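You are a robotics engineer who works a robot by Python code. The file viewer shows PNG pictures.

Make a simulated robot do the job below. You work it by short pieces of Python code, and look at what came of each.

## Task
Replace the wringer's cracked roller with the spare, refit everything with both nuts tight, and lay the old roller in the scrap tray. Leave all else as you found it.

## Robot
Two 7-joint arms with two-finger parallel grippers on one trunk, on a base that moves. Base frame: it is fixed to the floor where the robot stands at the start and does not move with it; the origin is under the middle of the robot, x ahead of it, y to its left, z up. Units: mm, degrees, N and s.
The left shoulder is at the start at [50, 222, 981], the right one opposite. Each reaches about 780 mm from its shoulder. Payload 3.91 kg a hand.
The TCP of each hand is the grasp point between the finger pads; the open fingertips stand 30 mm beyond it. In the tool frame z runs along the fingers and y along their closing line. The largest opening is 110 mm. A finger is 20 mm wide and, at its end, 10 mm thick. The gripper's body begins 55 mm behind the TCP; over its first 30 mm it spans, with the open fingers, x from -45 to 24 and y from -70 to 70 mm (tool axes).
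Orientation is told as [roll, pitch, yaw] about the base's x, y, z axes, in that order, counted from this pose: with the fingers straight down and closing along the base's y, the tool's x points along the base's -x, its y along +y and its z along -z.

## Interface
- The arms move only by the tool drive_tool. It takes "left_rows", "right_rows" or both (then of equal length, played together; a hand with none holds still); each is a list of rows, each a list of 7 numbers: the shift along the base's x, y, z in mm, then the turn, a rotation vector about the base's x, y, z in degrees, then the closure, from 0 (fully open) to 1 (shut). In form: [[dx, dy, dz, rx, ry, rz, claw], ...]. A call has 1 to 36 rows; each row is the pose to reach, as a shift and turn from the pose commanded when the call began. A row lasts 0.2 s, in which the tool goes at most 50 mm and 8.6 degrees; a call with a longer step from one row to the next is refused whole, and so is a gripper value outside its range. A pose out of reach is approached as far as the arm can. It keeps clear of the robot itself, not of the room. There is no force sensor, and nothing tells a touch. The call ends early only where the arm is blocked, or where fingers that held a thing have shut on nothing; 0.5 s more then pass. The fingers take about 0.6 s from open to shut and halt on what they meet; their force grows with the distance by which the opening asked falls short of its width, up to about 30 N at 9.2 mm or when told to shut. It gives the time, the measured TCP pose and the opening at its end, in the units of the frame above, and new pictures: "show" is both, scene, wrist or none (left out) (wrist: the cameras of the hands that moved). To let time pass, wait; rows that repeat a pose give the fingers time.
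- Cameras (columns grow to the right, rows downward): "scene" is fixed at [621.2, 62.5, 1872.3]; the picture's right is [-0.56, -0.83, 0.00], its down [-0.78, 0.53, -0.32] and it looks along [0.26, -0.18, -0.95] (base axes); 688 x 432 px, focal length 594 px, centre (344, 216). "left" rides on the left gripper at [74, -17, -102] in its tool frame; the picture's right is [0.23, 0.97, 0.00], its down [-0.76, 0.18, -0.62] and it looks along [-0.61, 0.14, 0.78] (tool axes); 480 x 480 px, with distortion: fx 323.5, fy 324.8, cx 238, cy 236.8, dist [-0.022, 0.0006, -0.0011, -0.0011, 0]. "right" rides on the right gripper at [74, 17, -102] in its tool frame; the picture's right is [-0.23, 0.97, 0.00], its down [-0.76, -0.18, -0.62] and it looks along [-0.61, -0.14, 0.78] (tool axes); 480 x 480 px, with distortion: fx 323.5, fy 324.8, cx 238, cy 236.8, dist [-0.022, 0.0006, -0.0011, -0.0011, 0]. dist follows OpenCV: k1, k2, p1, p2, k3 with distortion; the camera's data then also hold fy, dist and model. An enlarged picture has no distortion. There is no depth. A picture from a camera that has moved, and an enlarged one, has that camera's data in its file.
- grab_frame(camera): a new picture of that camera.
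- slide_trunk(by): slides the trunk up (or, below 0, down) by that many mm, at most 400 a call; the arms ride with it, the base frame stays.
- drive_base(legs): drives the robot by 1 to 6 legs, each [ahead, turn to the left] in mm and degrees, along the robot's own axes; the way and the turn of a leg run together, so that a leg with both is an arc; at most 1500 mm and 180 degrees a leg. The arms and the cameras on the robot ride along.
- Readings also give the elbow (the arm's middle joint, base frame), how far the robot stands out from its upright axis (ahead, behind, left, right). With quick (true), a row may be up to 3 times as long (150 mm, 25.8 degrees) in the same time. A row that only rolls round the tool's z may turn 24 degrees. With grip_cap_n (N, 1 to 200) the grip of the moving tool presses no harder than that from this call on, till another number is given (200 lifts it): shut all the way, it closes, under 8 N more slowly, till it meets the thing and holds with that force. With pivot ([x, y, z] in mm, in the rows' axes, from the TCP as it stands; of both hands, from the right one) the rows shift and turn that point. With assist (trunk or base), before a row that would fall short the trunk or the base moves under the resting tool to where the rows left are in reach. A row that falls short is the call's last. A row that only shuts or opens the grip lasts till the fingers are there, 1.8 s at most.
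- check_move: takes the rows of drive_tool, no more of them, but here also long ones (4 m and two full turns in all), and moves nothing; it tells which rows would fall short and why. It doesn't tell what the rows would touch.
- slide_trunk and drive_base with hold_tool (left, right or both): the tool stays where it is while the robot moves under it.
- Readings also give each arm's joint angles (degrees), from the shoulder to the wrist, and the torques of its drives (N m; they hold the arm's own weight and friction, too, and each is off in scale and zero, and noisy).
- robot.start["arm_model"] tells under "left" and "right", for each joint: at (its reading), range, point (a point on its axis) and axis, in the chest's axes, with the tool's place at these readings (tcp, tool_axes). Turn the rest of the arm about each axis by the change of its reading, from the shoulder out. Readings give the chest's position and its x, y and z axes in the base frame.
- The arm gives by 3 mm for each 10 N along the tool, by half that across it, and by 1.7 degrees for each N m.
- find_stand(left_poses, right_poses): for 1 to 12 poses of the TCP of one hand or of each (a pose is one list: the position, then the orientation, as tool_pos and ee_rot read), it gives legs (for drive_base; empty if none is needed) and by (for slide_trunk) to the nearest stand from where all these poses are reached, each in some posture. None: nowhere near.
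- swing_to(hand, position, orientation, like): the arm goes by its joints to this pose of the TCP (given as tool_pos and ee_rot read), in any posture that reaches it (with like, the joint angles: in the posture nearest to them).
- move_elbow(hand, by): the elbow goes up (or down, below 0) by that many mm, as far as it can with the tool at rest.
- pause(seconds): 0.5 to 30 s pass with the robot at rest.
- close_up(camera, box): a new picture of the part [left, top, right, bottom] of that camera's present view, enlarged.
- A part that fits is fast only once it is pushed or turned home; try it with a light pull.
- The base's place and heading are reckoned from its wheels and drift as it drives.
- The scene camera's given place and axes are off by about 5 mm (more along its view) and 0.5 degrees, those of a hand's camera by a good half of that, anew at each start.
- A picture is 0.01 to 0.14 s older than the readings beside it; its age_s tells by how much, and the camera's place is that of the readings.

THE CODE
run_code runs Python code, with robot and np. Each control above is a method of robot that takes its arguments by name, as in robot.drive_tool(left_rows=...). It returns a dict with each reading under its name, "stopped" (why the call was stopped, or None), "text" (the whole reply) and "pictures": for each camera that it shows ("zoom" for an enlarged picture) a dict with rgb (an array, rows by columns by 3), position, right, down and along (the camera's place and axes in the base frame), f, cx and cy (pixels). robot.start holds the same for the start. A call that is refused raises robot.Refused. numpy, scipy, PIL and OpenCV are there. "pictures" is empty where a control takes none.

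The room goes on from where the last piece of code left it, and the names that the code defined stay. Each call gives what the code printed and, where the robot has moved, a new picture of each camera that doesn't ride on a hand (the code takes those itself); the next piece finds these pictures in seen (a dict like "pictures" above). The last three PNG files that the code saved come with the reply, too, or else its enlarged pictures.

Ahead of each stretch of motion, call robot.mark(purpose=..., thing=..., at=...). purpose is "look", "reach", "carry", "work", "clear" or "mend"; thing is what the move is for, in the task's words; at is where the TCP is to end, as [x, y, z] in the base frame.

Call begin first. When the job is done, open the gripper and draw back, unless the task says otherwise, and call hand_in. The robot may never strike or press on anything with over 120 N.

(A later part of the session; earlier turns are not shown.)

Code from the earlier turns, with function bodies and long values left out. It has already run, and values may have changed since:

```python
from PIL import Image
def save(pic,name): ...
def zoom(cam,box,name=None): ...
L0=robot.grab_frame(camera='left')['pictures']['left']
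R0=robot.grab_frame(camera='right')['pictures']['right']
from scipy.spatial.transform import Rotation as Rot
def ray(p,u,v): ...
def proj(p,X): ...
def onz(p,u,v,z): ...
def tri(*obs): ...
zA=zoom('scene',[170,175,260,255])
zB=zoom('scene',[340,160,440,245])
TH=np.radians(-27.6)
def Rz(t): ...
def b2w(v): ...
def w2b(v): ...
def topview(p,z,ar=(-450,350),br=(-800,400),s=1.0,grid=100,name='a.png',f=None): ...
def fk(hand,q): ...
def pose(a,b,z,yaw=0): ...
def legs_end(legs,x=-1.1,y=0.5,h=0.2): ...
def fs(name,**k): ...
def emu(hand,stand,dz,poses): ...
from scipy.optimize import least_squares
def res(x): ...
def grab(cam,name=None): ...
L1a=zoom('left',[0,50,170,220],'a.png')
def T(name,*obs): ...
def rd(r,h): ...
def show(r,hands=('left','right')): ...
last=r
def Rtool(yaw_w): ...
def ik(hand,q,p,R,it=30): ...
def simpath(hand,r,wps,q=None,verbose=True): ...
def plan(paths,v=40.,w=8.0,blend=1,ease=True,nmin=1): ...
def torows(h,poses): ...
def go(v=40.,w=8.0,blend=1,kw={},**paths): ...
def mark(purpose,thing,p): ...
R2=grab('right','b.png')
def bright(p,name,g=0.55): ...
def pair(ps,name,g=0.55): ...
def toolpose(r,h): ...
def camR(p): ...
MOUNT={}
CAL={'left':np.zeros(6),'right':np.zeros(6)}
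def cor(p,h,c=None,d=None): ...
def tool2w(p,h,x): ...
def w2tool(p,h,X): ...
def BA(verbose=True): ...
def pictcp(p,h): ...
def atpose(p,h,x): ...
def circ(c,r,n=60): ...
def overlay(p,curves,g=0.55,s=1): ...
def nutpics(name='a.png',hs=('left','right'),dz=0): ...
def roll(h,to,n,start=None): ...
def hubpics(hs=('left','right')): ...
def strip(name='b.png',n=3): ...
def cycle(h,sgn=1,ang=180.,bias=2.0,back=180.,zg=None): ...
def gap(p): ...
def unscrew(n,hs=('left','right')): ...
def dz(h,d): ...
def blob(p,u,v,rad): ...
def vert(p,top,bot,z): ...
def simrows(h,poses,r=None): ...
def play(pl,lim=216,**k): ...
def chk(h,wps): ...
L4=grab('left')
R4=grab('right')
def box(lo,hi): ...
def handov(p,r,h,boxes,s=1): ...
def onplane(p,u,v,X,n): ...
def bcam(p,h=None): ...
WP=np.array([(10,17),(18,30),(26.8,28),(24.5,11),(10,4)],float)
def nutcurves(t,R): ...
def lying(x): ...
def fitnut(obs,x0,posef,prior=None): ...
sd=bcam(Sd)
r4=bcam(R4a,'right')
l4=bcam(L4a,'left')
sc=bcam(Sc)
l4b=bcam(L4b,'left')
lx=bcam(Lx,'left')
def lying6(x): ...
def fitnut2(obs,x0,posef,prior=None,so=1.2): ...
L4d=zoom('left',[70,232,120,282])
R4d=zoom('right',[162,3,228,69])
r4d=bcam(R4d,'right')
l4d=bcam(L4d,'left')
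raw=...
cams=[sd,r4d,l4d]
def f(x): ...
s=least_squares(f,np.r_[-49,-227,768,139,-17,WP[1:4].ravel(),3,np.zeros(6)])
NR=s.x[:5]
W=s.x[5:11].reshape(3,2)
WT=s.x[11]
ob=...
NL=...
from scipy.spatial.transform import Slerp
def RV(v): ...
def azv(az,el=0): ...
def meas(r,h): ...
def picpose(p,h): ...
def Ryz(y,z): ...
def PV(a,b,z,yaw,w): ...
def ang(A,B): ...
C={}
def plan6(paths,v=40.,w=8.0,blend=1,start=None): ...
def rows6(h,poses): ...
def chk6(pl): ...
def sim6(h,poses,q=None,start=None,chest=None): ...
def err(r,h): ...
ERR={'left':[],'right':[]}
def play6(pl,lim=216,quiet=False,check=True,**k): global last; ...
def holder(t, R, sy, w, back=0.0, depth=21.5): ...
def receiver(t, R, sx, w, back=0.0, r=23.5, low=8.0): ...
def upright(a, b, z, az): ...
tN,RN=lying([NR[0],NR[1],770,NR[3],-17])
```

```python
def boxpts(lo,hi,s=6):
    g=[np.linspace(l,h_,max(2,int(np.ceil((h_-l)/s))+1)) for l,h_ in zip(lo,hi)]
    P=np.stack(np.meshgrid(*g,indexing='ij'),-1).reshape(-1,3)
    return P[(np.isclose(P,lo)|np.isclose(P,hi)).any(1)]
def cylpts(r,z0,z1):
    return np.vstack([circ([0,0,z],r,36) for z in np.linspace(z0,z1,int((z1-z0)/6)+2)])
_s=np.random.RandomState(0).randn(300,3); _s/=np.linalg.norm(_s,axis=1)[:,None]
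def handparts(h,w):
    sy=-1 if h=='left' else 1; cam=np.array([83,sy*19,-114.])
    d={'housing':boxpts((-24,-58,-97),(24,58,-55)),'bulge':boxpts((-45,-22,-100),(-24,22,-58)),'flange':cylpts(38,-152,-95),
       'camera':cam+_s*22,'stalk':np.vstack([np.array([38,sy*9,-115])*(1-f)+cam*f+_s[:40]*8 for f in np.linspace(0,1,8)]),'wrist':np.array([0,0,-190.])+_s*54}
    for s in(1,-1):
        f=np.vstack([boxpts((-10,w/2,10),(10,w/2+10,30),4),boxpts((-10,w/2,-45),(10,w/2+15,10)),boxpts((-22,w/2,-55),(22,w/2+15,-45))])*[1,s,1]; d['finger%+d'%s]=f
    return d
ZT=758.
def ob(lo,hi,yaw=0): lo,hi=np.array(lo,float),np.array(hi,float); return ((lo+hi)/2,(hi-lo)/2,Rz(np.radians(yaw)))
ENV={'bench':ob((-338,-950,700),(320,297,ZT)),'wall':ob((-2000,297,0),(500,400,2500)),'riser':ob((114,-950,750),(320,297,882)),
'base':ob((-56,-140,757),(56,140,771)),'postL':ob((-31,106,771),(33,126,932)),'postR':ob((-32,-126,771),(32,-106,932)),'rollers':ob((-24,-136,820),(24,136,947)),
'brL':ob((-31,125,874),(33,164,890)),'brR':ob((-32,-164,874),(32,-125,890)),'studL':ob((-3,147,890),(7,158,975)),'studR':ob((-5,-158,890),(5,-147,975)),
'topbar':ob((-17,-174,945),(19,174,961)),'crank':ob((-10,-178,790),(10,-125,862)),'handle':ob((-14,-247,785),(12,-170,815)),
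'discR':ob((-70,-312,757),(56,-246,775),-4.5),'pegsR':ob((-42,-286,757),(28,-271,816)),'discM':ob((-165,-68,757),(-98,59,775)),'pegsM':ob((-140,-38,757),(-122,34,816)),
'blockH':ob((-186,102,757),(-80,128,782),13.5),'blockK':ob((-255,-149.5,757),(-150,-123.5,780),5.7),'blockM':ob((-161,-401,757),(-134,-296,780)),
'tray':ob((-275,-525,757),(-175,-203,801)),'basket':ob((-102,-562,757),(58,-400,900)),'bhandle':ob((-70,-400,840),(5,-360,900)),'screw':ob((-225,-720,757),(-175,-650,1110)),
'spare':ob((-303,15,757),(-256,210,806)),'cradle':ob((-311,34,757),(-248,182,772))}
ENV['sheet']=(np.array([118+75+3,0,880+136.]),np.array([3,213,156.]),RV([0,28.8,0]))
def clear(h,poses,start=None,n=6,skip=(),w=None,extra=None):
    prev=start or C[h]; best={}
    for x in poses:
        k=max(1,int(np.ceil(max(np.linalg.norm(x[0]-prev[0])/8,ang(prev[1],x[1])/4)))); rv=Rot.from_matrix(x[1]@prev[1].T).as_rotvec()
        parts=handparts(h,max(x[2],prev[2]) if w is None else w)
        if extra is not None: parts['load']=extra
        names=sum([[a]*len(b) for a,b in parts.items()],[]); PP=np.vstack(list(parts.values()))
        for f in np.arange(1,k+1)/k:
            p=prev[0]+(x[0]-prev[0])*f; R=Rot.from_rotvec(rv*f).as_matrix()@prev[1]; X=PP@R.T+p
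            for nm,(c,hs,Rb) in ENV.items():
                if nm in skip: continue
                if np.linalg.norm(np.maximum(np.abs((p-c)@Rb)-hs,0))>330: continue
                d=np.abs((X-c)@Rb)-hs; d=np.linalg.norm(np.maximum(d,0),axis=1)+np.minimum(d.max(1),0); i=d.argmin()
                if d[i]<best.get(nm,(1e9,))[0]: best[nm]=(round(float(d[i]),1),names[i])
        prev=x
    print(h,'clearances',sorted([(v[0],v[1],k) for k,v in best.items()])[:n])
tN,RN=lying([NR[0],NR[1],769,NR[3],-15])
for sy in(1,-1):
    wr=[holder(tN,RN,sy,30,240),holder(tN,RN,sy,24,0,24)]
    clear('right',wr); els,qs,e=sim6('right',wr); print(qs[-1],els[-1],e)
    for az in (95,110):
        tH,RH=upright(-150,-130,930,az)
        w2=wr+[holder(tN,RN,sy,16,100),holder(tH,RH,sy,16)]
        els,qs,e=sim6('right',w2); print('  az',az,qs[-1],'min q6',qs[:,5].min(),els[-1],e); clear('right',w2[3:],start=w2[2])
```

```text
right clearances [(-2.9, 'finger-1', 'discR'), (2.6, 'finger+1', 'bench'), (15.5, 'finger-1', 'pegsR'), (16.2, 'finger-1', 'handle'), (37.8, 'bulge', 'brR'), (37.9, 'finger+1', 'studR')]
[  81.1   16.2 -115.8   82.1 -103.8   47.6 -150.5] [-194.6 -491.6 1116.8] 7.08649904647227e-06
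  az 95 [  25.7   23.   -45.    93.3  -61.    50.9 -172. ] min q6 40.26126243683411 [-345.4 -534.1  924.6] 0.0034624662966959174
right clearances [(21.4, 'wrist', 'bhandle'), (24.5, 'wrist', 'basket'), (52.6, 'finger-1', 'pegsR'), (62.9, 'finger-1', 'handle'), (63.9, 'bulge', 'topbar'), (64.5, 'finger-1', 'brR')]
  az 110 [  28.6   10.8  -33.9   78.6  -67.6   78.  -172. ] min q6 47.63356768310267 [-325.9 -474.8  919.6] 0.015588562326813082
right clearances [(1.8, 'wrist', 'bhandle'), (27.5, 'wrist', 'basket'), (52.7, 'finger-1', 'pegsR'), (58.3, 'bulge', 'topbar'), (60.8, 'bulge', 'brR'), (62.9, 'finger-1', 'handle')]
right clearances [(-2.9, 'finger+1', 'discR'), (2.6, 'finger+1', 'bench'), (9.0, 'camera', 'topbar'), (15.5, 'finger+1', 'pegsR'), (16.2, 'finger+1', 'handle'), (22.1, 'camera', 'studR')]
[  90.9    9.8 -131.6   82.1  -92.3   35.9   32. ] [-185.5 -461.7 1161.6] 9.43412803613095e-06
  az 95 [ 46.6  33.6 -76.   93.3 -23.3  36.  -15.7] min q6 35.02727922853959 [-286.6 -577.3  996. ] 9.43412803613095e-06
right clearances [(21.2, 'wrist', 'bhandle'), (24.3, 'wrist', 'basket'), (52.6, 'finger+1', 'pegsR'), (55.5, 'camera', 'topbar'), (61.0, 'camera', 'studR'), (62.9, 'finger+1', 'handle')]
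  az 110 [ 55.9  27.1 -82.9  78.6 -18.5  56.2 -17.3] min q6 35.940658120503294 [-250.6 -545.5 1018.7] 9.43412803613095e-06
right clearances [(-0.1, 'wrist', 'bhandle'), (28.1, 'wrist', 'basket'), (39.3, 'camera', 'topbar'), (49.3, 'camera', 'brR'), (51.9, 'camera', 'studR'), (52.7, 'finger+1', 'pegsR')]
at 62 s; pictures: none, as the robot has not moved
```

```python
def upt(a,b,z,az,tilt=0,side=0):
    t,R=upright(a,b,z,az); return t,RV(tilt*azv(az+90))@RV(side*azv(az))@R
wr=[holder(tN,RN,1,30,240),holder(tN,RN,1,24,0,24),holder(tN,RN,1,16,120)]
_,qs,_=sim6('right',wr); q0=qs[-1]
for pos in ((-150,-130,960),(-110,-130,980),(-190,-130,960),(-130,-200,980)):
  for az in (70,85):
    for tilt in (0,20):
        tH,RH=upt(*pos,az,tilt)
        els,qs,e=sim6('right',[holder(tH,RH,1,16)],q=q0,start=wr[-1])
        el2,qs2,e2=sim6('left',[receiver(tH,RH,1,20,50),receiver(tH,RH,1,20)])
        print(pos,az,tilt,qs[-1],'min q6',qs[:,5].min().round(),'q7',qs[:,6].min().round(),round(e,4),'| L',qs2[-1],el2[:,1].max().round(),round(e2,4))
```

```text
(-150, -130, 960) 70 0 [  31.6   36.4  -65.6  115.6 -121.     4.5 -105.5] min q6 5.0 q7 -147.0 0.0 | L [ 108.4   30.1 -106.8  114.4  -78.3   77.    58.8] 203.0 0.0
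(-150, -130, 960) 70 20 [  53.3   37.9  -78.   121.9 -144.3   27.3  -64.5] min q6 25.0 q7 -145.0 0.0 | L [ 101.6   43.1 -103.1  113.1  -69.5   67.8   42.9] 231.0 0.0
(-150, -130, 960) 85 0 [  34.6   34.3  -61.   105.8  -51.    25.1 -172. ] min q6 24.0 q7 -172.0 0.0 | L [ 109.2   28.8 -107.6  114.2  -77.7   76.1   74.4] 203.0 0.0
(-150, -130, 960) 85 20 [  72.3   38.7  -95.3  112.5  -77.2   12.5 -123.8] min q6 13.0 q7 -147.0 0.0 | L [ 104.2   44.2 -105.7  118.1  -74.3   62.3   62. ] 234.0 0.0
(-110, -130, 980) 70 0 [  45.7   37.2  -74.   110.5  -69.1   -0.1 -147.3] min q6 -0.0 q7 -147.0 0.0 | L [ 108.5   28.2 -105.   104.7  -75.6   80.3   51.2] 198.0 0.0
(-110, -130, 980) 70 20 [  62.9   37.2  -81.4  115.5 -132.5   23.1  -68.9] min q6 21.0 q7 -146.0 0.0 | L [ 101.6   39.5 -100.4  102.8  -66.    72.6   37.2] 220.0 0.0
(-110, -130, 980) 85 0 [  41.7   32.5  -61.7   99.5  -46.    28.1 -172. ] min q6 28.0 q7 -172.0 0.0001 | L [ 109.3   27.  -105.9  104.5  -74.9   79.4   66.8] 197.0 0.0
(-110, -130, 980) 85 20 [  71.8   36.7  -88.5  105.1  -64.8   20.2 -135. ] min q6 20.0 q7 -147.0 0.0 | L [ 104.1   41.1 -102.8  108.2  -69.8   66.7   55.7] 223.0 0.0
(-190, -130, 960) 70 0 [  22.3   36.3  -61.6  122.4 -140.4    8.4  -92.7] min q6 8.0 q7 -146.0 0.0 | L [ 109.9   31.4 -106.8  123.1  -78.9   75.8   66. ] 210.0 0.0
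(-190, -130, 960) 70 20 [  48.3   38.5  -77.5  129.3 -153.9   32.5  -58.5] min q6 29.0 q7 -145.0 0.0 | L [ 103.5   46.2 -104.5  122.5  -71.4   65.5   49. ] 242.0 0.0
(-190, -130, 960) 85 0 [  33.3   38.1  -65.5  113.8  -52.    18.4 -172. ] min q6 18.0 q7 -172.0 0.0 | L [ 110.8   30.  -107.6  122.8  -78.2   74.8   81.7] 209.0 0.0
(-190, -130, 960) 85 20 [  69.6   40.6  -95.1  120.9 -109.9   12.6  -93.1] min q6 13.0 q7 -146.0 0.0 | L [ 106.2   46.9 -107.   127.2  -76.9   60.6   68.7] 244.0 0.0
(-130, -200, 980) 70 0 [  30.9   48.2  -58.6  118.   -47.3    9.8 -172. ] min q6 10.0 q7 -172.0 0.0 | L [ 107.8   16.6 -102.8  101.6  -74.5   79.5   59.9] 196.0 0.0
(-130, -200, 980) 70 20 [  65.8   52.6  -86.3  124.  -123.6   15.7  -76.5] min q6 15.0 q7 -146.0 0.0 | L [101.3  29.4 -99.1 103.6 -68.   69.   48.1] 210.0 0.0
(-130, -200, 980) 85 0 [  30.6   42.1  -49.4  106.8  -46.7   36.  -172. ] min q6 35.0 q7 -172.0 0.0008 | L [ 108.7   15.3 -103.6  101.1  -73.7   78.6   75.2] 196.0 0.0
(-130, -200, 980) 85 20 [  69.    50.6  -86.4  113.3  -54.5   23.6 -147.4] min q6 24.0 q7 -147.0 0.0 | L [ 103.9   30.2 -101.5  108.6  -72.3   63.4   67.4] 211.0 0.0
at 62 s; pictures: none, as the robot has not moved
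```

```python
wr=[(np.array([-55,-245,1030.]),Rot.from_matrix([C['right'][1]]*3+[holder(tN,RN,1,30)[1]]).mean().as_matrix(),10.),holder(tN,RN,1,28,100),holder(tN,RN,1,28,35)]
pl=plan6({'right':wr},v=[40,40,25]); clear('right',pl['right']); print(len(pl['right']))
mark('mend','the fallen wing nut',holder(tN,RN,1,28)[0])
r=play6(pl)
def cam6(p,h,pose=None):
    t,Rt=(pose or C[h])[:2]; c=CAL[h]; q=dict(p)
    q['position']=t+Rt@(MOUNT[h][0]+c[:3])
    q['right'],q['down'],q['along']=(Rt@RV(c[3:])@MOUNT[h][1]).T
    return q
def look(h,X,half):
    base={'left':L0,'right':R0}[h]; u,v=proj(cam6(base,h),X); u=int(np.clip(u,half,480-half)); v=int(np.clip(v,half,480-half))
    p=zoom(h,[u-half,v-half,u+half,v+half]); q=cam6(p,h); q['raw']=p; q['pose']=C[h]; return q
A1=look('right',tN+8*RN[:,2],80); print(picpose(A1['raw'],'right')[0]-C['right'][0])
Image.fromarray(overlay(A1,nutcurves(tN,RN),0.5,2)).save('a.png')
Image.fromarray(overlay(A1,[],0.5,2)).save('b.png')
```

```text
right clearances [(16.5, 'finger-1', 'pegsR'), (17.0, 'finger-1', 'discR'), (22.8, 'finger-1', 'handle'), (34.0, 'finger+1', 'bench'), (43.7, 'bulge', 'brR'), (46.2, 'finger+1', 'studR')]
13
right t 65.2 cmd [ -66.2 -231.1  823.6] err [-0.4  1.  -0.5 -0.2  0.2  0.1] width 27.7 elbow [-194.1 -504.6 1140.4]
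    q [86.1, 18.6, -116.5, 88.1, -101.8, 49.3, -148.7] tau [12.07, -0.3, 5.16, 0.06, -0.16, -0.33, -0.04]
[-0.2 -0.7 -0.4]
at 65 s; pictures: scene, a.png, b.png
```

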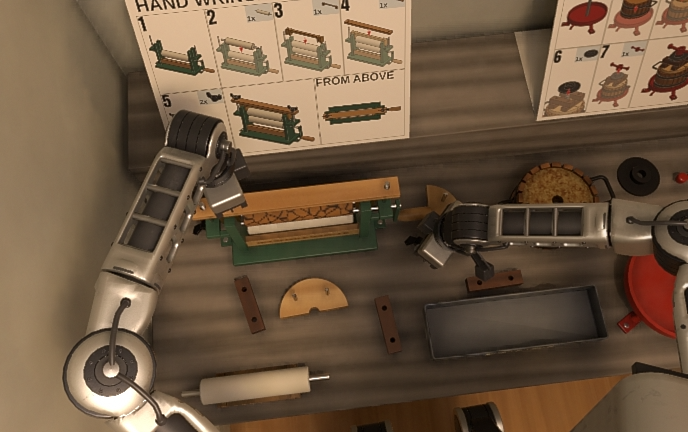

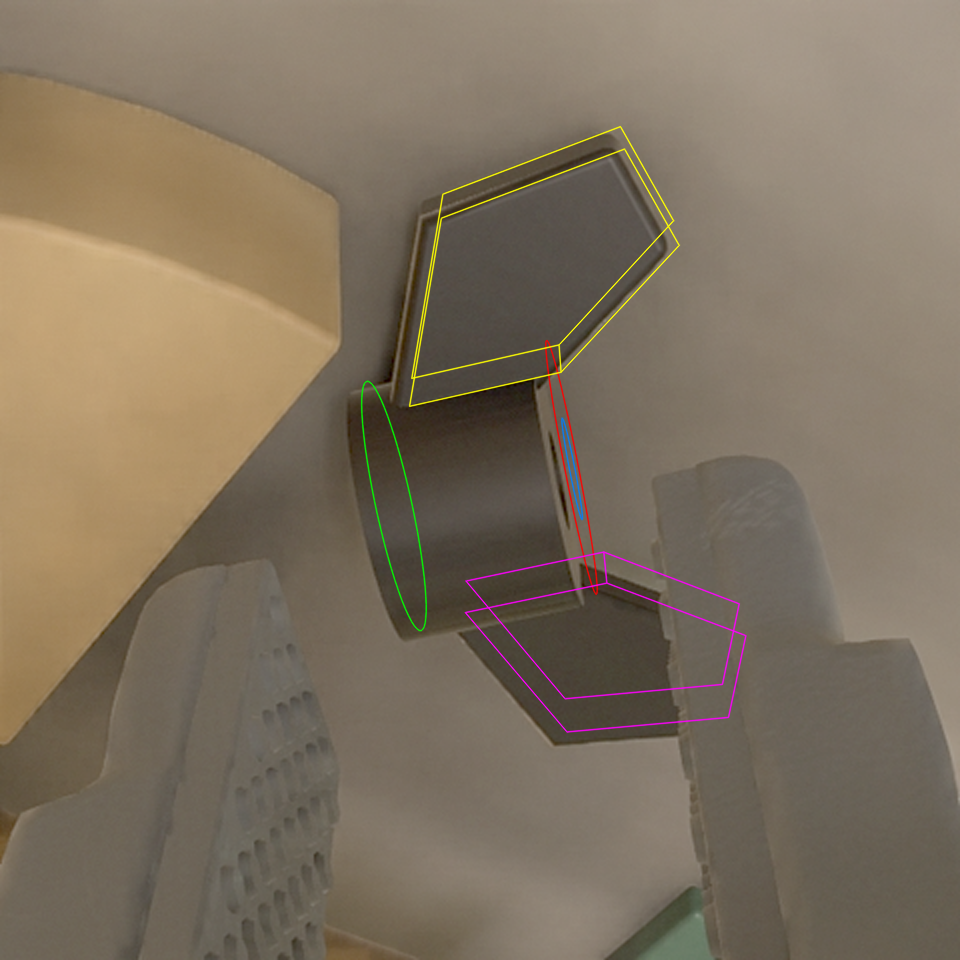

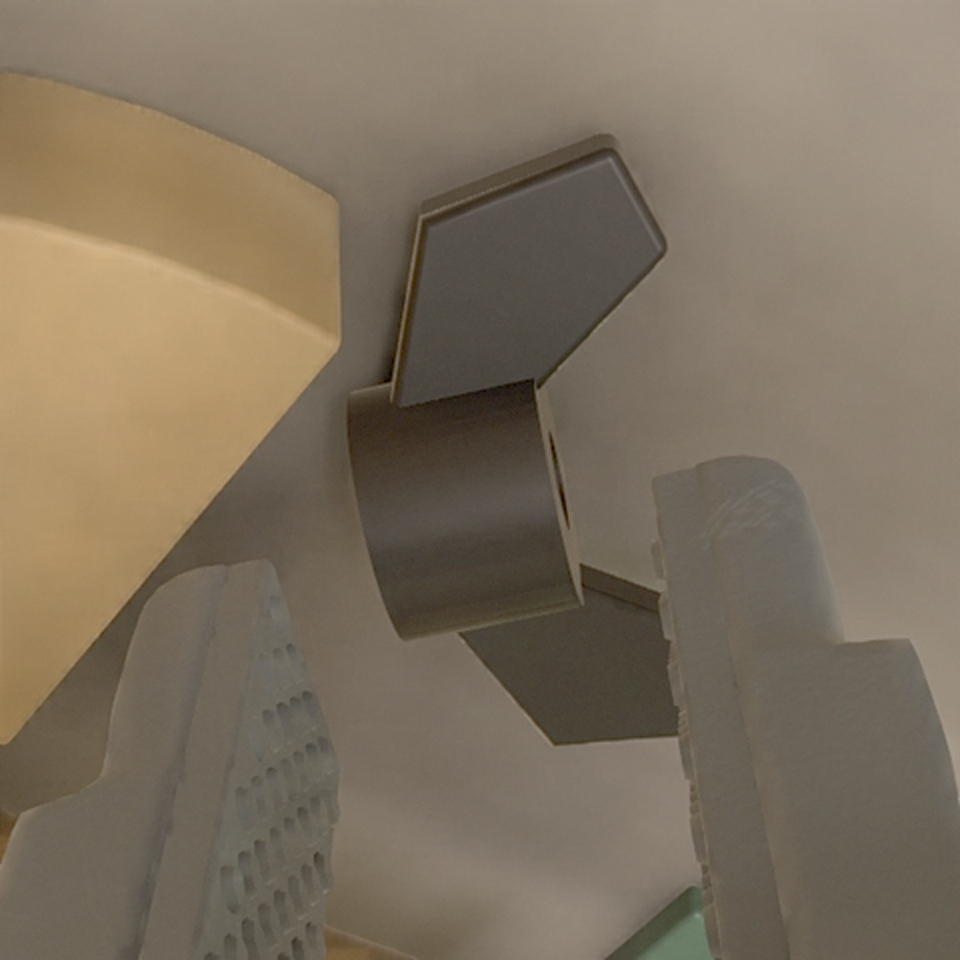

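```python
h2=lambda u,v:((u+.5)/2-.5,(v+.5)/2-.5)
raw2=[o for o in raw if o[0] is not sd]+[(A1,'h',0,h2(559.5,481)),(A1,'b',0,h2(380,517)),(A1,2,1,h2(424,222)),(A1,1,1,h2(610,153)),(A1,0,1,h2(664,247)),(A1,2,-1,h2(555,742))]
cams=[A1,r4d,l4d]
def f(x):
    t,R=lying(x[:5]); W=x[5:11].reshape(3,2); off=x[13:].reshape(-1,2); r=[]
    for p,k,s,uv in raw2:
        m=np.array([0,0,x[12]]) if k=='h' else np.zeros(3) if k=='b' else np.array([s*W[k,0],x[11],W[k,1]]); X=R@m+t; i=[p is c for c in cams].index(True)
        r+=list(((proj(p,X)-uv)/p['f']*np.linalg.norm(X-p['position'])-off[i])/(0.2 if i==0 else 0.5))
    return np.r_[r,(off/np.array([[0.1],[1.2],[2.5]])).ravel(),(x[11]-2.8)/0.2]
s=least_squares(f,np.r_[-49,-227,768,139,-17,WP[1:4].ravel(),3,16,np.zeros(6)]); print(s.x,s.cost)
NR=s.x[:5]; WP[1:4]=s.x[5:11].reshape(3,2); HH=s.x[12]
print('disc top corner',tri((A1,*h2(336,347)),(r4d,42,297)),'bottom',tri((A1,*h2(338,200)),(r4d,62,281)))
for zb in (757,759,761):
    B=onz(A1,*h2(338,200),zb); o,d=ray(A1,*h2(336,347)); t=np.linalg.lstsq(np.c_[d,[0,0,-1]],B-o,rcond=None)[0]
    print(zb,B,t[1],onz(A1,*h2(6,743),zb+t[1]))
tN,RN=lying(NR)
g=holder(tN,RN,1,22,0,23)
fb=[box((-10,s*11,10),(10,s*21,30))@g[1].T+g[0] for s in(1,-1)]
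Image.fromarray(overlay(A1,nutcurves(tN,RN)+fb,0.5,2)).save('a.png')
```

```text
[ -49.  -227.3  770.1  136.4  -16.    18.4   28.5   26.5   25.7   24.7
   10.5    2.7   16.1    0.    -0.    -0.6    2.2    1.7   -2. ] 7.025987959279942
disc top corner (array([ -68.9, -242.2,  779.2]), [1.1685746870154479, 1.1685746870155185]) bottom (array([ -69.1, -242.5,  760.4]), [0.6849702971999276, 0.6849702971999213])
757 [ -66.8 -241.8  757. ] 19.94597801055773 [ -12.8 -246.5  776.9]
759 [ -67.9 -242.5  759. ] 19.672856527158768 [ -14.6 -247.1  778.7]
761 [ -68.9 -243.1  761. ] 19.399735043759847 [ -16.4 -247.7  780.4]
at 65 s; pictures: a.png
```

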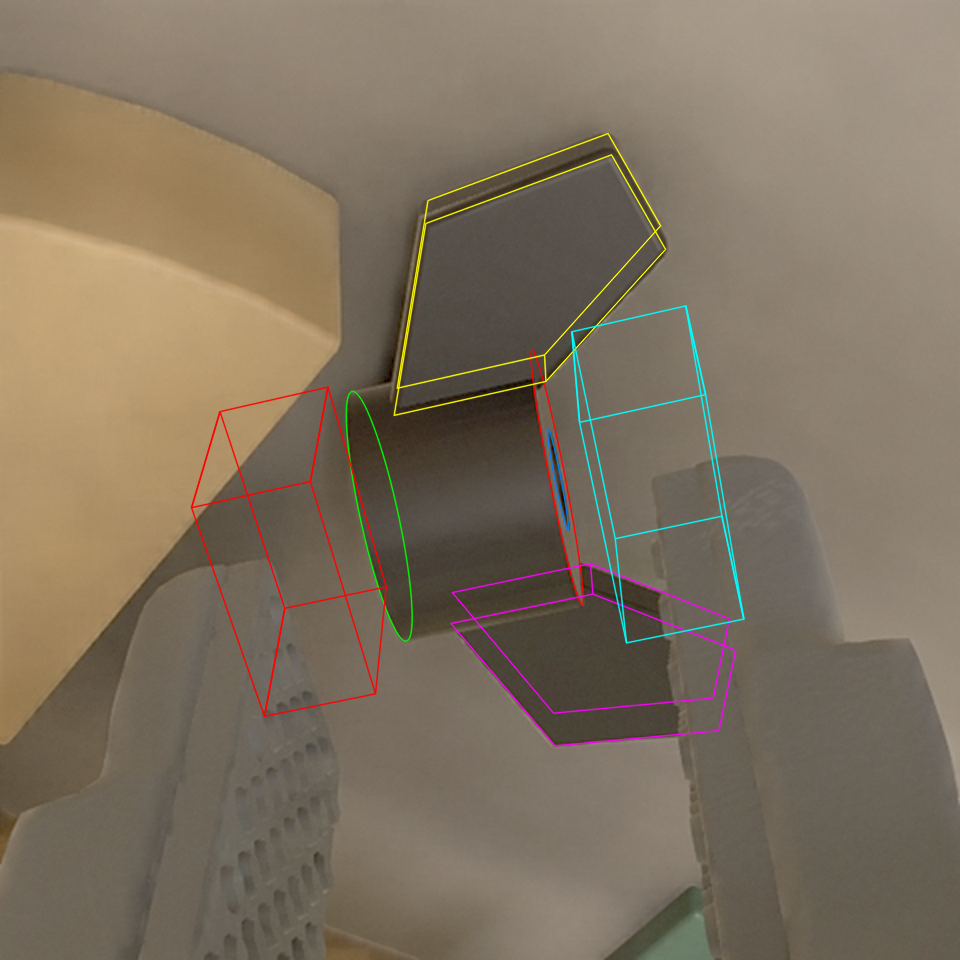

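```python
ZT=759.5; ENV['bench']=ob((-338,-950,700),(320,297,ZT)); ENV['discR']=ob((-71,-312,757),(56,-248,780),-5); ENV['discM']=ob((-165,-68,757),(-98,59,780))
tG,RG=lying([*NR[:4],-12])
def hg(g,back,w=24): return holder(tG+RG[:,2]*(24/2-g-8.5),RG,1,w,back,23)
pl={'right':[hg(3,29),hg(3,19),hg(2.5,14.5),hg(-0.5,11),hg(-1,4),hg(-1,0),hg(-1,0,0)]}
r=play6(pl,grip_cap_n=15)
A2=look('right',C['right'][0]+22*C['right'][1][:,2],90)
Image.fromarray(overlay(A2,[],0.5,2)).save('a.png')
```

```text
right t 71.4 cmd [ -61.8 -221.8  792.6] err [ 1.3 -0.1  6.2  0.3 -0.3  0.1] width 17.0 elbow [-190.1 -479.1 1121.2]
    q [82.4, 14.2, -116.5, 80.2, -99.4, 49.8, -152.5] tau [7.97, -0.8, 2.49, -0.05, 0.14, 0.01, -0.12]
at 71 s; pictures: scene, a.png
```

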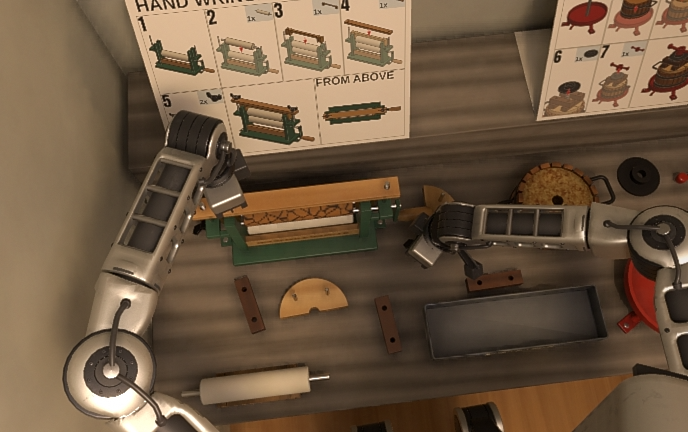

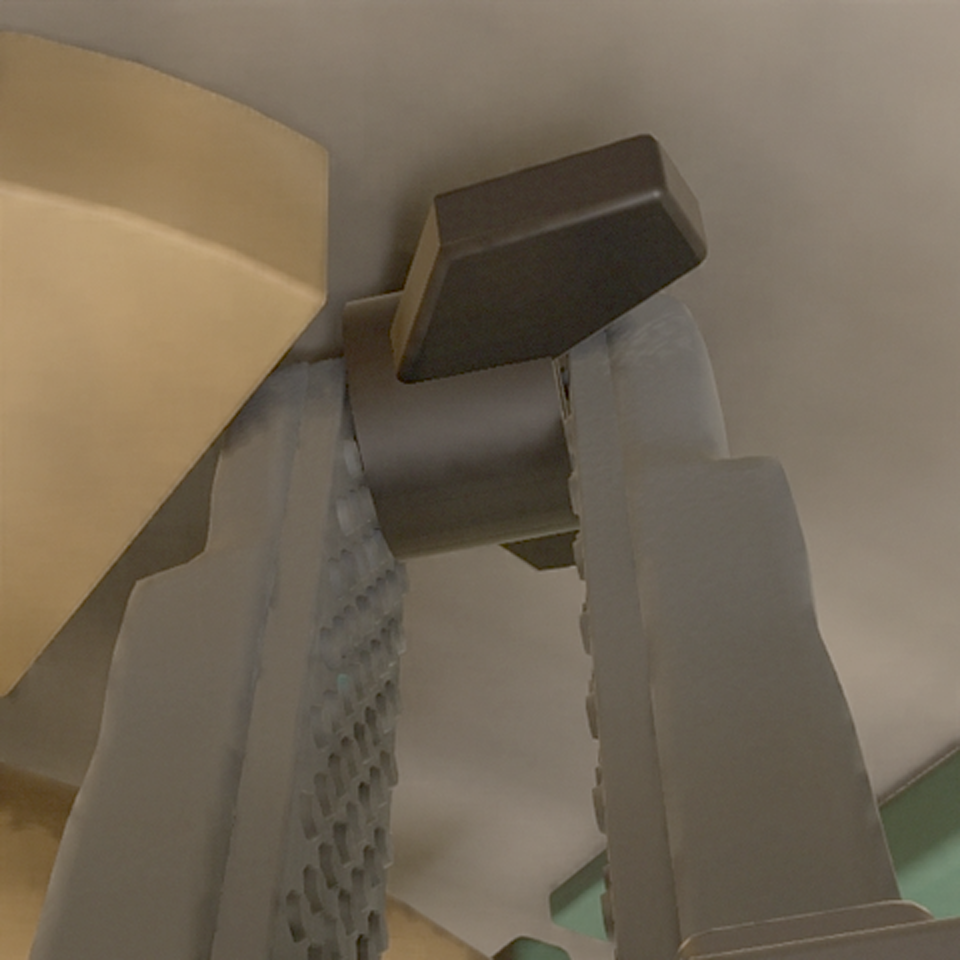

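```python
IDP=(np.zeros(3),np.eye(3))
def tcam(p,h): return cam6(p.get('raw',p),h,IDP)
def free6(R0_): return lambda x:(np.array(x[:3]),RV(x[3:6])@R0_)
WT=2.7
def wp(k,s,face=1): return (s*WP[k+1,0],face*WT,WP[k+1,1])
q=tcam(A2,'right')
R0_=np.c_[[1,0,0],[0,0,-1],[0,1,0]].astype(float)
obs=[(q,wp(2,1),h2(445,251),.3),(q,wp(1,1),h2(660,192),.3),(q,wp(0,1),h2(703,256),.3),(q,wp(2,1,-1),h2(437,198),.4),(q,wp(1,1,-1),h2(650,136),.4),(q,wp(2,-1),h2(541,568),.3),(q,(0,0,0),h2(370,430),.3)]
x,e=fitnut(obs,[0,-8,28,0,-28,0],free6(R0_),lambda x:[x[3]/2,x[5]/2]); print(x,e)
t,R=free6(R0_)(x)
Image.fromarray(overlay(q,nutcurves(t,R)+[box((-10,s*8.5,10),(10,s*18.5,30)) for s in(1,-1)],0.5,2)).save('a.png')
pp=picpose(A2['raw'],'right'); print(pp[0]-C['right'][0]); print('nut in bench',pp[1]@t+(pp[0]+meas(last,'right')[0])/2, pp[1]@R[:,0])
```

```text
[ 4.7 -8.3 26.4  0.5 29.3  1.9] [-0.3  0.6 -0.3  0.3  0.6  0.4 -0.2 -1.1 -0.6 -0.9 -0.5 -0.1  1.1  0.3
  0.3  0.9]
[1.7 0.6 4.8]
nut in bench [ -53.6 -226.5  771.3] [-0.7 -0.7  0.3]
at 71 s; pictures: a.png
```

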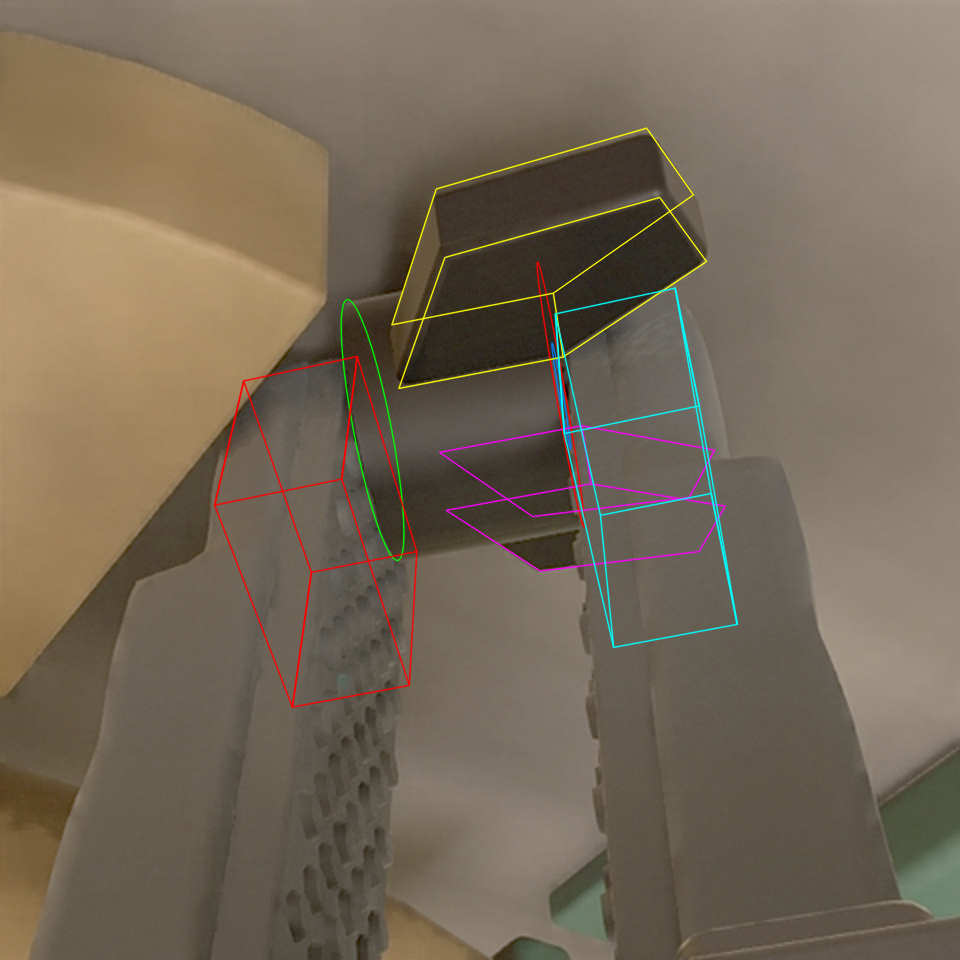

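```python
def sh(P,d,w=None): return (P[0]+np.array(d,float),P[1],P[2] if w is None else float(w))
def bk(P,d,w=None): return (P[0]-d*P[1][:,2],P[1],P[2] if w is None else float(w))
c=C['right']
r=play6({'right':[sh(c,[0,0,7]),sh(c,[-3,2,20]),sh(c,[-8,4,36])]})
A3=look('right',C['right'][0]+22*C['right'][1][:,2],90)
Image.fromarray(np.hstack([overlay(tcam(A2,'right'),nutcurves(t,R),0.5),overlay(tcam(A3,'right'),nutcurves(t,R),0.5)])).save('a.png')
GT,GR=t,R
```

```text
right t 74.6 cmd [ -69.8 -217.8  828.6] err [ 2.  -1.1  1.3 -0.1  0.1  0.3] width 15.8 elbow [-186.8 -488.6 1143.1]
    q [86.4, 15.5, -115.3, 85.8, -98.5, 53.2, -149.8] tau [12.24, 0.12, 5.61, -0.66, -0.04, -0.27, -0.1]
at 75 s; pictures: scene, a.png
```

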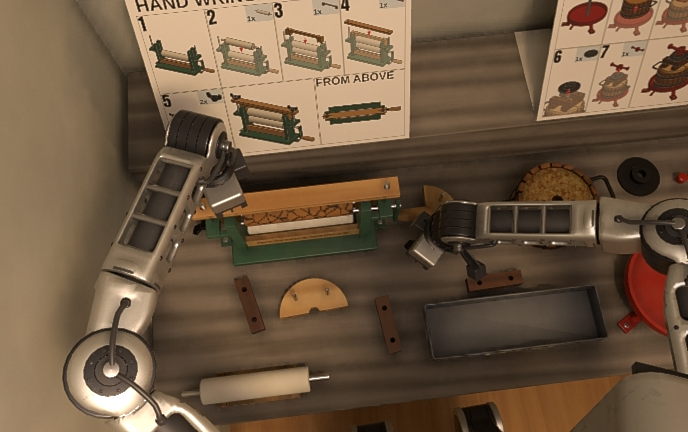

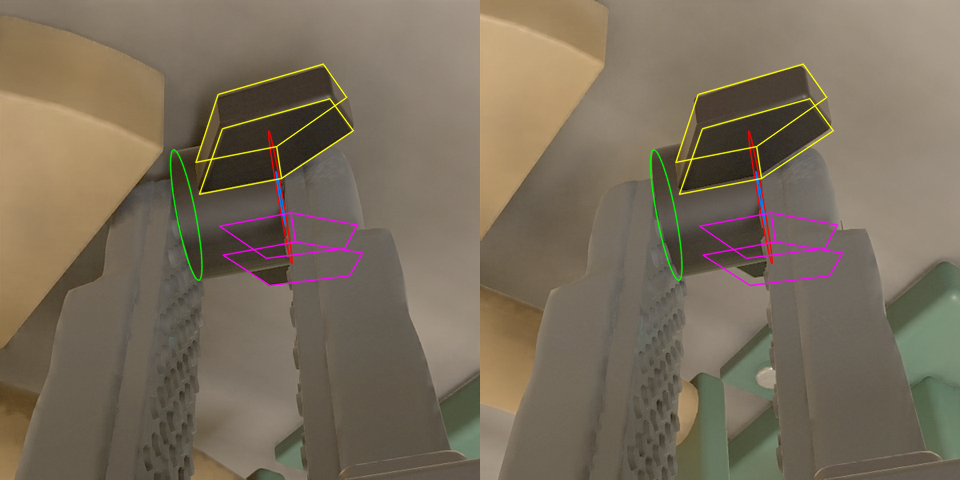

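```python
GR=RV([0,31,0])@R0_; GT=np.array([5.0,-8,26.6])
def hold_at(tH,RH,w=0):
    Rt=RH@GR.T; return (tH-Rt@GT,Rt,float(w))
def recv(t,R,sx,w,back=0.,r=28.,low=8.,flip=True):
    z=-R[:,2]; x=(sx if flip else -sx)*R[:,0]; Rt=np.c_[x,np.cross(z,x),z]; return (t+sx*r*R[:,0]+(low+30+back)*R[:,2],Rt,float(w))
for pos in ((-150,-200,900),(-170,-160,900),(-150,-200,940)):
  for az in (75,90):
    for tilt in (15,25):
        tH,RH=upt(*pos,az,tilt); RH=RH@Rz(np.radians(31))
        els,qs,e=sim6('right',[hold_at(tH,RH)])
        wl=[PV(-40,-40,1030,250,10),recv(tH,RH,-1,24,50),recv(tH,RH,-1,24)]
        el2,qs2,e2=sim6('left',wl)
        print(pos,az,tilt,qs[-1],'min q6',qs[:,5].min().round(),'q7',qs[:,6].min().round(),round(e,4),'| L',qs2[-1],el2[:,1].max().round(),round(e2,4))
        print('     ',chk6({'right':[hold_at(tH,RH)]*3,'left':wl})[:120])
```

```text
(-150, -200, 900) 75 15 [  45.1   51.1  -79.4  113.9  -58.9    9.9 -158.8] min q6 10.0 q7 -159.0 0.0 | L [  95.8   23.4 -107.7   96.9  -76.8   62.1   82.7] 193.0 0.0
      every row is in reach
(-150, -200, 900) 75 25 [  65.1   50.6  -97.   117.4 -108.2    9.9  -99.3] min q6 10.0 q7 -148.0 0.0 | L [  91.2   29.1 -104.8   96.8  -72.2   57.3   74.2] 193.0 0.0
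      every row is in reach
(-150, -200, 900) 90 15 [  42.8   45.9  -69.4  102.7  -49.1   34.9 -172. ] min q6 34.0 q7 -172.0 0.0007 | L [  98.2   25.6 -110.4  102.3  -81.    57.8  101.8] 193.0 0.0
      every row is in reach
(-150, -200, 900) 90 25 [  61.3   47.5  -87.8  106.9  -55.1   28.1 -158. ] min q6 28.0 q7 -158.0 0.0 | L [  94.1   32.4 -108.6  104.5  -79.7   50.1   95.4] 193.0 0.0
      every row is in reach
(-170, -160, 900) 75 15 [  45.9   45.5  -82.8  116.2 -116.     6.8 -102.8] min q6 7.0 q7 -148.0 0.0 | L [  97.2   31.7 -109.3  105.3  -78.4   61.4   82.7] 193.0 0.0
      every row is in reach
(-170, -160, 900) 75 25 [  54.3   44.4  -86.4  119.5 -130.8   19.2  -81.2] min q6 19.0 q7 -147.0 0.0 | L [  92.4   37.5 -106.5  104.3  -73.    56.8   73.1] 199.0 0.0
      every row is in reach
(-170, -160, 900) 90 15 [  48.9   42.6  -79.8  105.8  -49.4   25.  -169.6] min q6 25.0 q7 -170.0 0.0 | L [  99.5   33.9 -112.   110.3  -83.    57.5  101.4] 193.0 0.0
      every row is in reach
(-170, -160, 900) 90 25 [  63.5   42.4  -92.2  109.6  -66.1   21.4 -145.2] min q6 21.0 q7 -149.0 0.0 | L [  95.3   41.  -110.3  111.5  -80.8   50.    93.6] 217.0 0.0
      every row is in reach
(-150, -200, 940) 75 15 [  57.3   53.9  -87.4  119.2  -66.     6.6 -143.9] min q6 7.0 q7 -148.0 0.0 | L [  99.7   24.2 -105.    97.8  -73.1   66.    82.9] 193.0 0.0
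      every row is in reach
(-150, -200, 940) 75 25 [  71.2   52.3  -96.7  121.8 -108.8   13.1  -93. ] min q6 13.0 q7 -148.0 0.0 | L [  95.2   29.9 -102.4   98.1  -69.    61.1   75.4] 193.0 0.0
      every row is in reach
(-150, -200, 940) 90 15 [  54.7   49.5  -78.7  107.8  -42.    30.4 -170.7] min q6 30.0 q7 -171.0 0.0 | L [ 102.2   26.5 -107.5  103.2  -76.7   61.8  101.3] 193.0 0.0
      every row is in reach
(-150, -200, 940) 90 25 [  67.4   49.3  -88.5  111.   -56.1   28.6 -150.9] min q6 29.0 q7 -151.0 0.0 | L [  98.3   33.4 -105.9  105.9  -75.7   54.1   95.7] 193.0 0.0
      every row is in reach
at 75 s; pictures: scene
```

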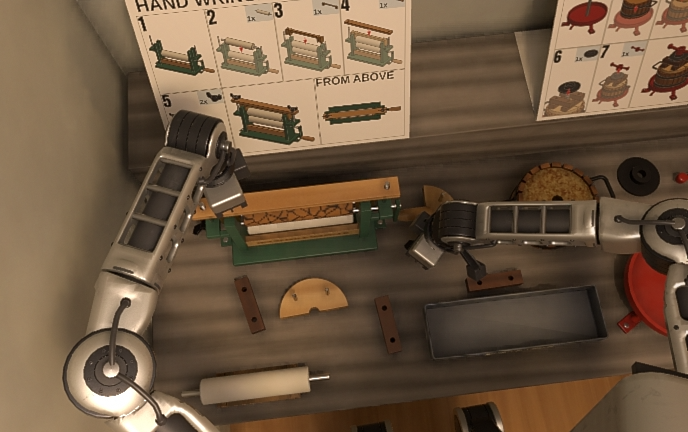

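```python
tH,RH=upt(-165,-172,895,90,23); RH=RH@Rz(np.radians(31))
def mid(A,B,f,p=None,w=None):
    R=Rot.from_rotvec(Rot.from_matrix(B[1]@A[1].T).as_rotvec()*f).as_matrix()@A[1]
    return (A[0]+(B[0]-A[0])*f if p is None else np.array(p,float),R,A[2]+(B[2]-A[2])*f if w is None else float(w))
HR=hold_at(tH,RH); pre=recv(tH,RH,-1,26,70)
wl=[mid(C['left'],pre,0.5,(-35,-35,1040)),pre,recv(tH,RH,-1,26,40)]
wr=[mid(C['right'],HR,0.55),HR,HR]
pl=plan6({'left':wl,'right':wr},v=[40,40,25]); print(len(pl['left']))
clear('left',pl['left']); clear('right',pl['right'])
mark('mend','the fallen wing nut',recv(tH,RH,-1,26)[0])
r=play6(pl)
B1=look('left',tH+14*RH[:,2],85); A4=look('right',tH+14*RH[:,2],110)
Image.fromarray(overlay(B1,nutcurves(tH,RH),0.5,2)).save('a.png'); Image.fromarray(overlay(A4,nutcurves(tH,RH),0.5,2)).save('b.png')
```

```text
14
left clearances [(36.7, 'finger-1', 'topbar'), (46.6, 'finger+1', 'studL'), (50.7, 'finger-1', 'rollers'), (65.8, 'finger+1', 'postL'), (67.0, 'finger+1', 'postR'), (82.6, 'finger+1', 'studR')]
right clearances [(25.2, 'finger-1', 'discR'), (35.3, 'bulge', 'brR'), (39.5, 'finger-1', 'bench'), (39.9, 'finger-1', 'handle'), (45.6, 'finger-1', 'pegsR'), (47.5, 'bulge', 'topbar')]
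left t 77.8 cmd [-141.  -128.2  961.2] err [-1.   0.4 -0.7  0.  -0.1  0.2] width 25.8 elbow [-267.2  197.6 1202.2]
    q [99.2, 40.9, -108.1, 111.7, -77.7, 55.4, 94.5] tau [14.19, -0.84, 4.37, -1.26, 0.12, -0.55, 0.03]
right t 77.8 cmd [-160.  -193.4  912.8] err [ 0.9 -0.2 -1.4 -0.  -0.   0. ] width 15.8 elbow [-281.1 -621.7 1054. ]
    q [58.8, 44.2, -88.2, 107.9, -59.2, 23.6, -155.3] tau [9.22, 0.78, 5.85, 2.22, 0.47, -0.43, -0.09]
at 78 s; pictures: scene, a.png, b.png
```

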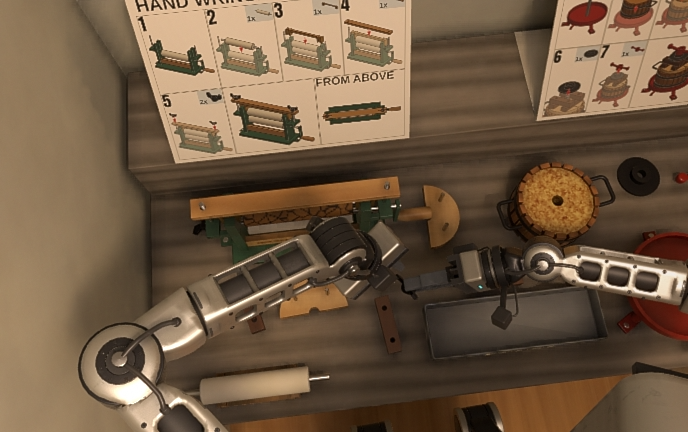

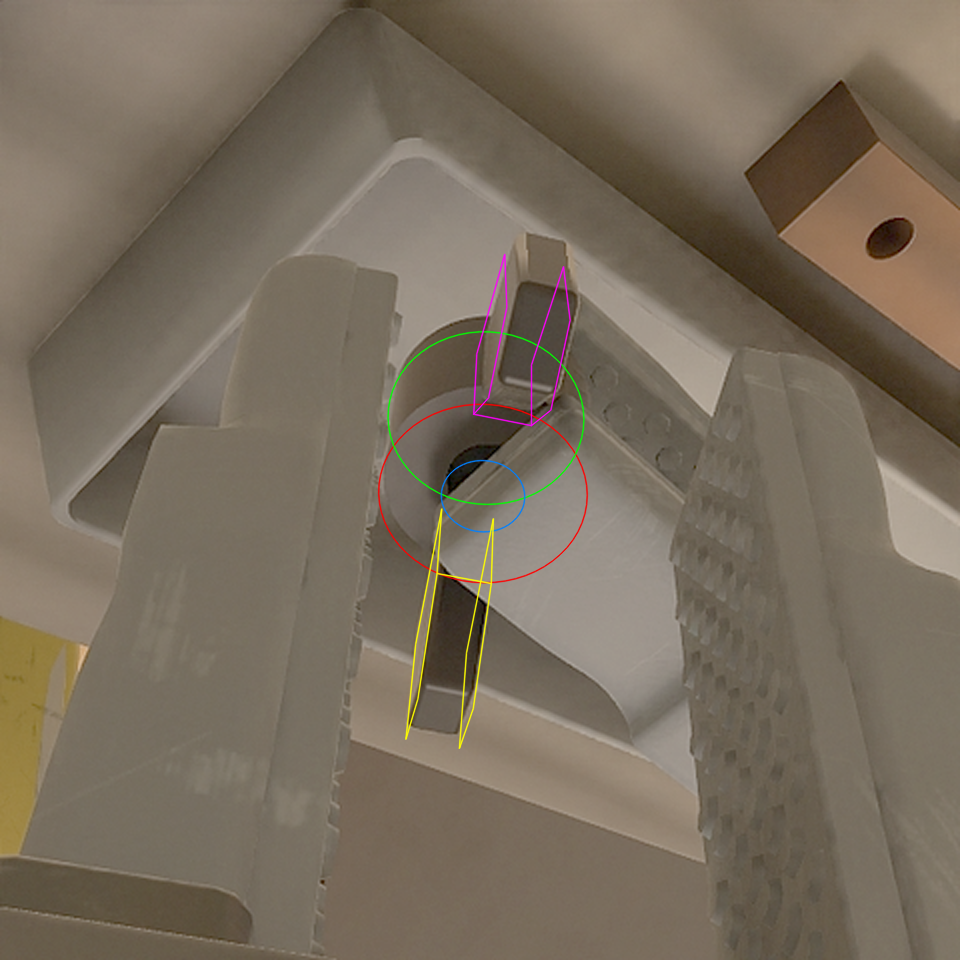

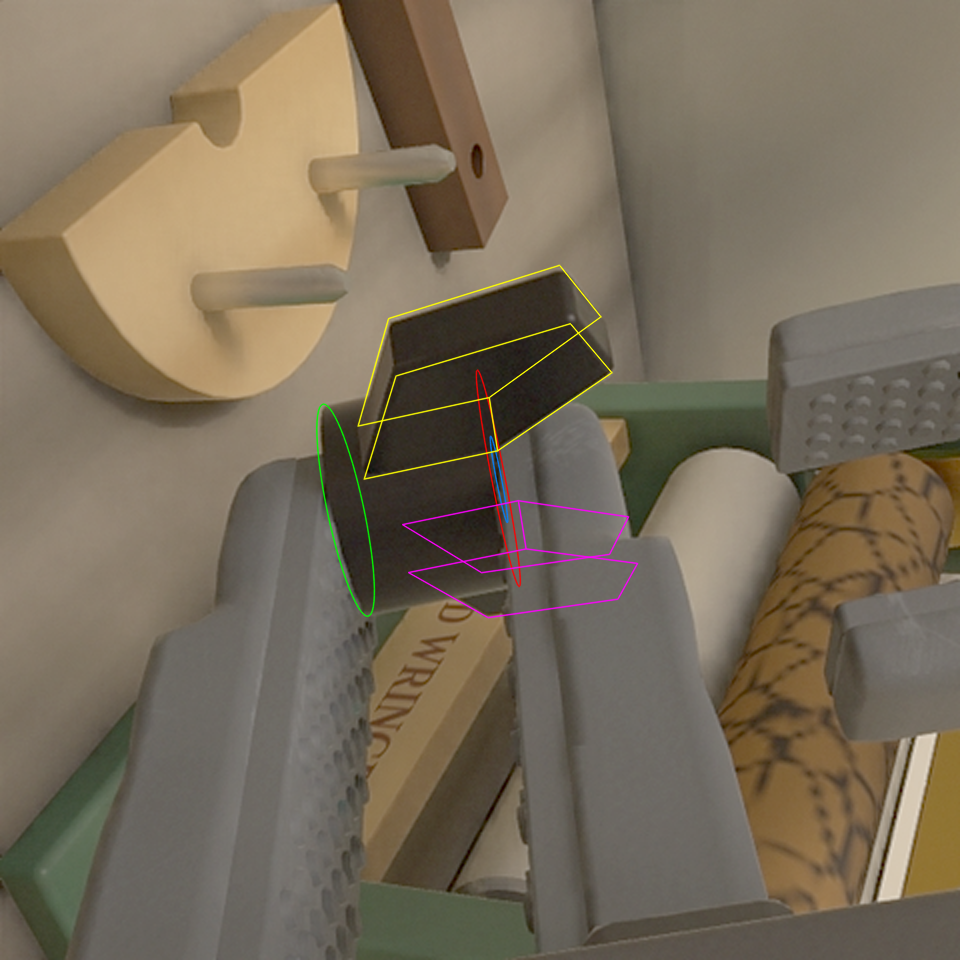

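```python
def fingerboxes(P,w=None):
    w=P[2] if w is None else w
    return [box((-10,s*(w/2+1),10),(10,s*(w/2+10),30))@P[1].T+P[0] for s in(1,-1)]
Image.fromarray(overlay(A4,fingerboxes(C['left']),0.5,2)).save('a.png')
obs=[(B1,(-26.5,0,26),h2(550,286),.3),(B1,(-18.4,0,28.8),h2(528,389),.3),(B1,(18.4,0,28.8),h2(446,688),.3),(B1,(26.5,0,26),h2(435,731),.3)]
pf=lambda x:(tH+RH@x[:3],RH@RV(x[3:6]))
x,e=fitnut(obs,np.zeros(6),pf,lambda x:[x[2]/1.,x[3]/.3,x[4]/.3]); print(x,e)
tL,RL=pf(x)
Image.fromarray(overlay(B1,nutcurves(tL,RL)+fingerboxes(recv(tL,RL,-1,18)),0.5,2)).save('b.png')
```

```text
[-2.7  0.   0.6  0.  -0.  -0.8] [-0.3  1.8  0.2 -1.7  0.7  0.2 -0.5 -0.4  0.6  0.  -0.1]
at 78 s; pictures: a.png, b.png
```

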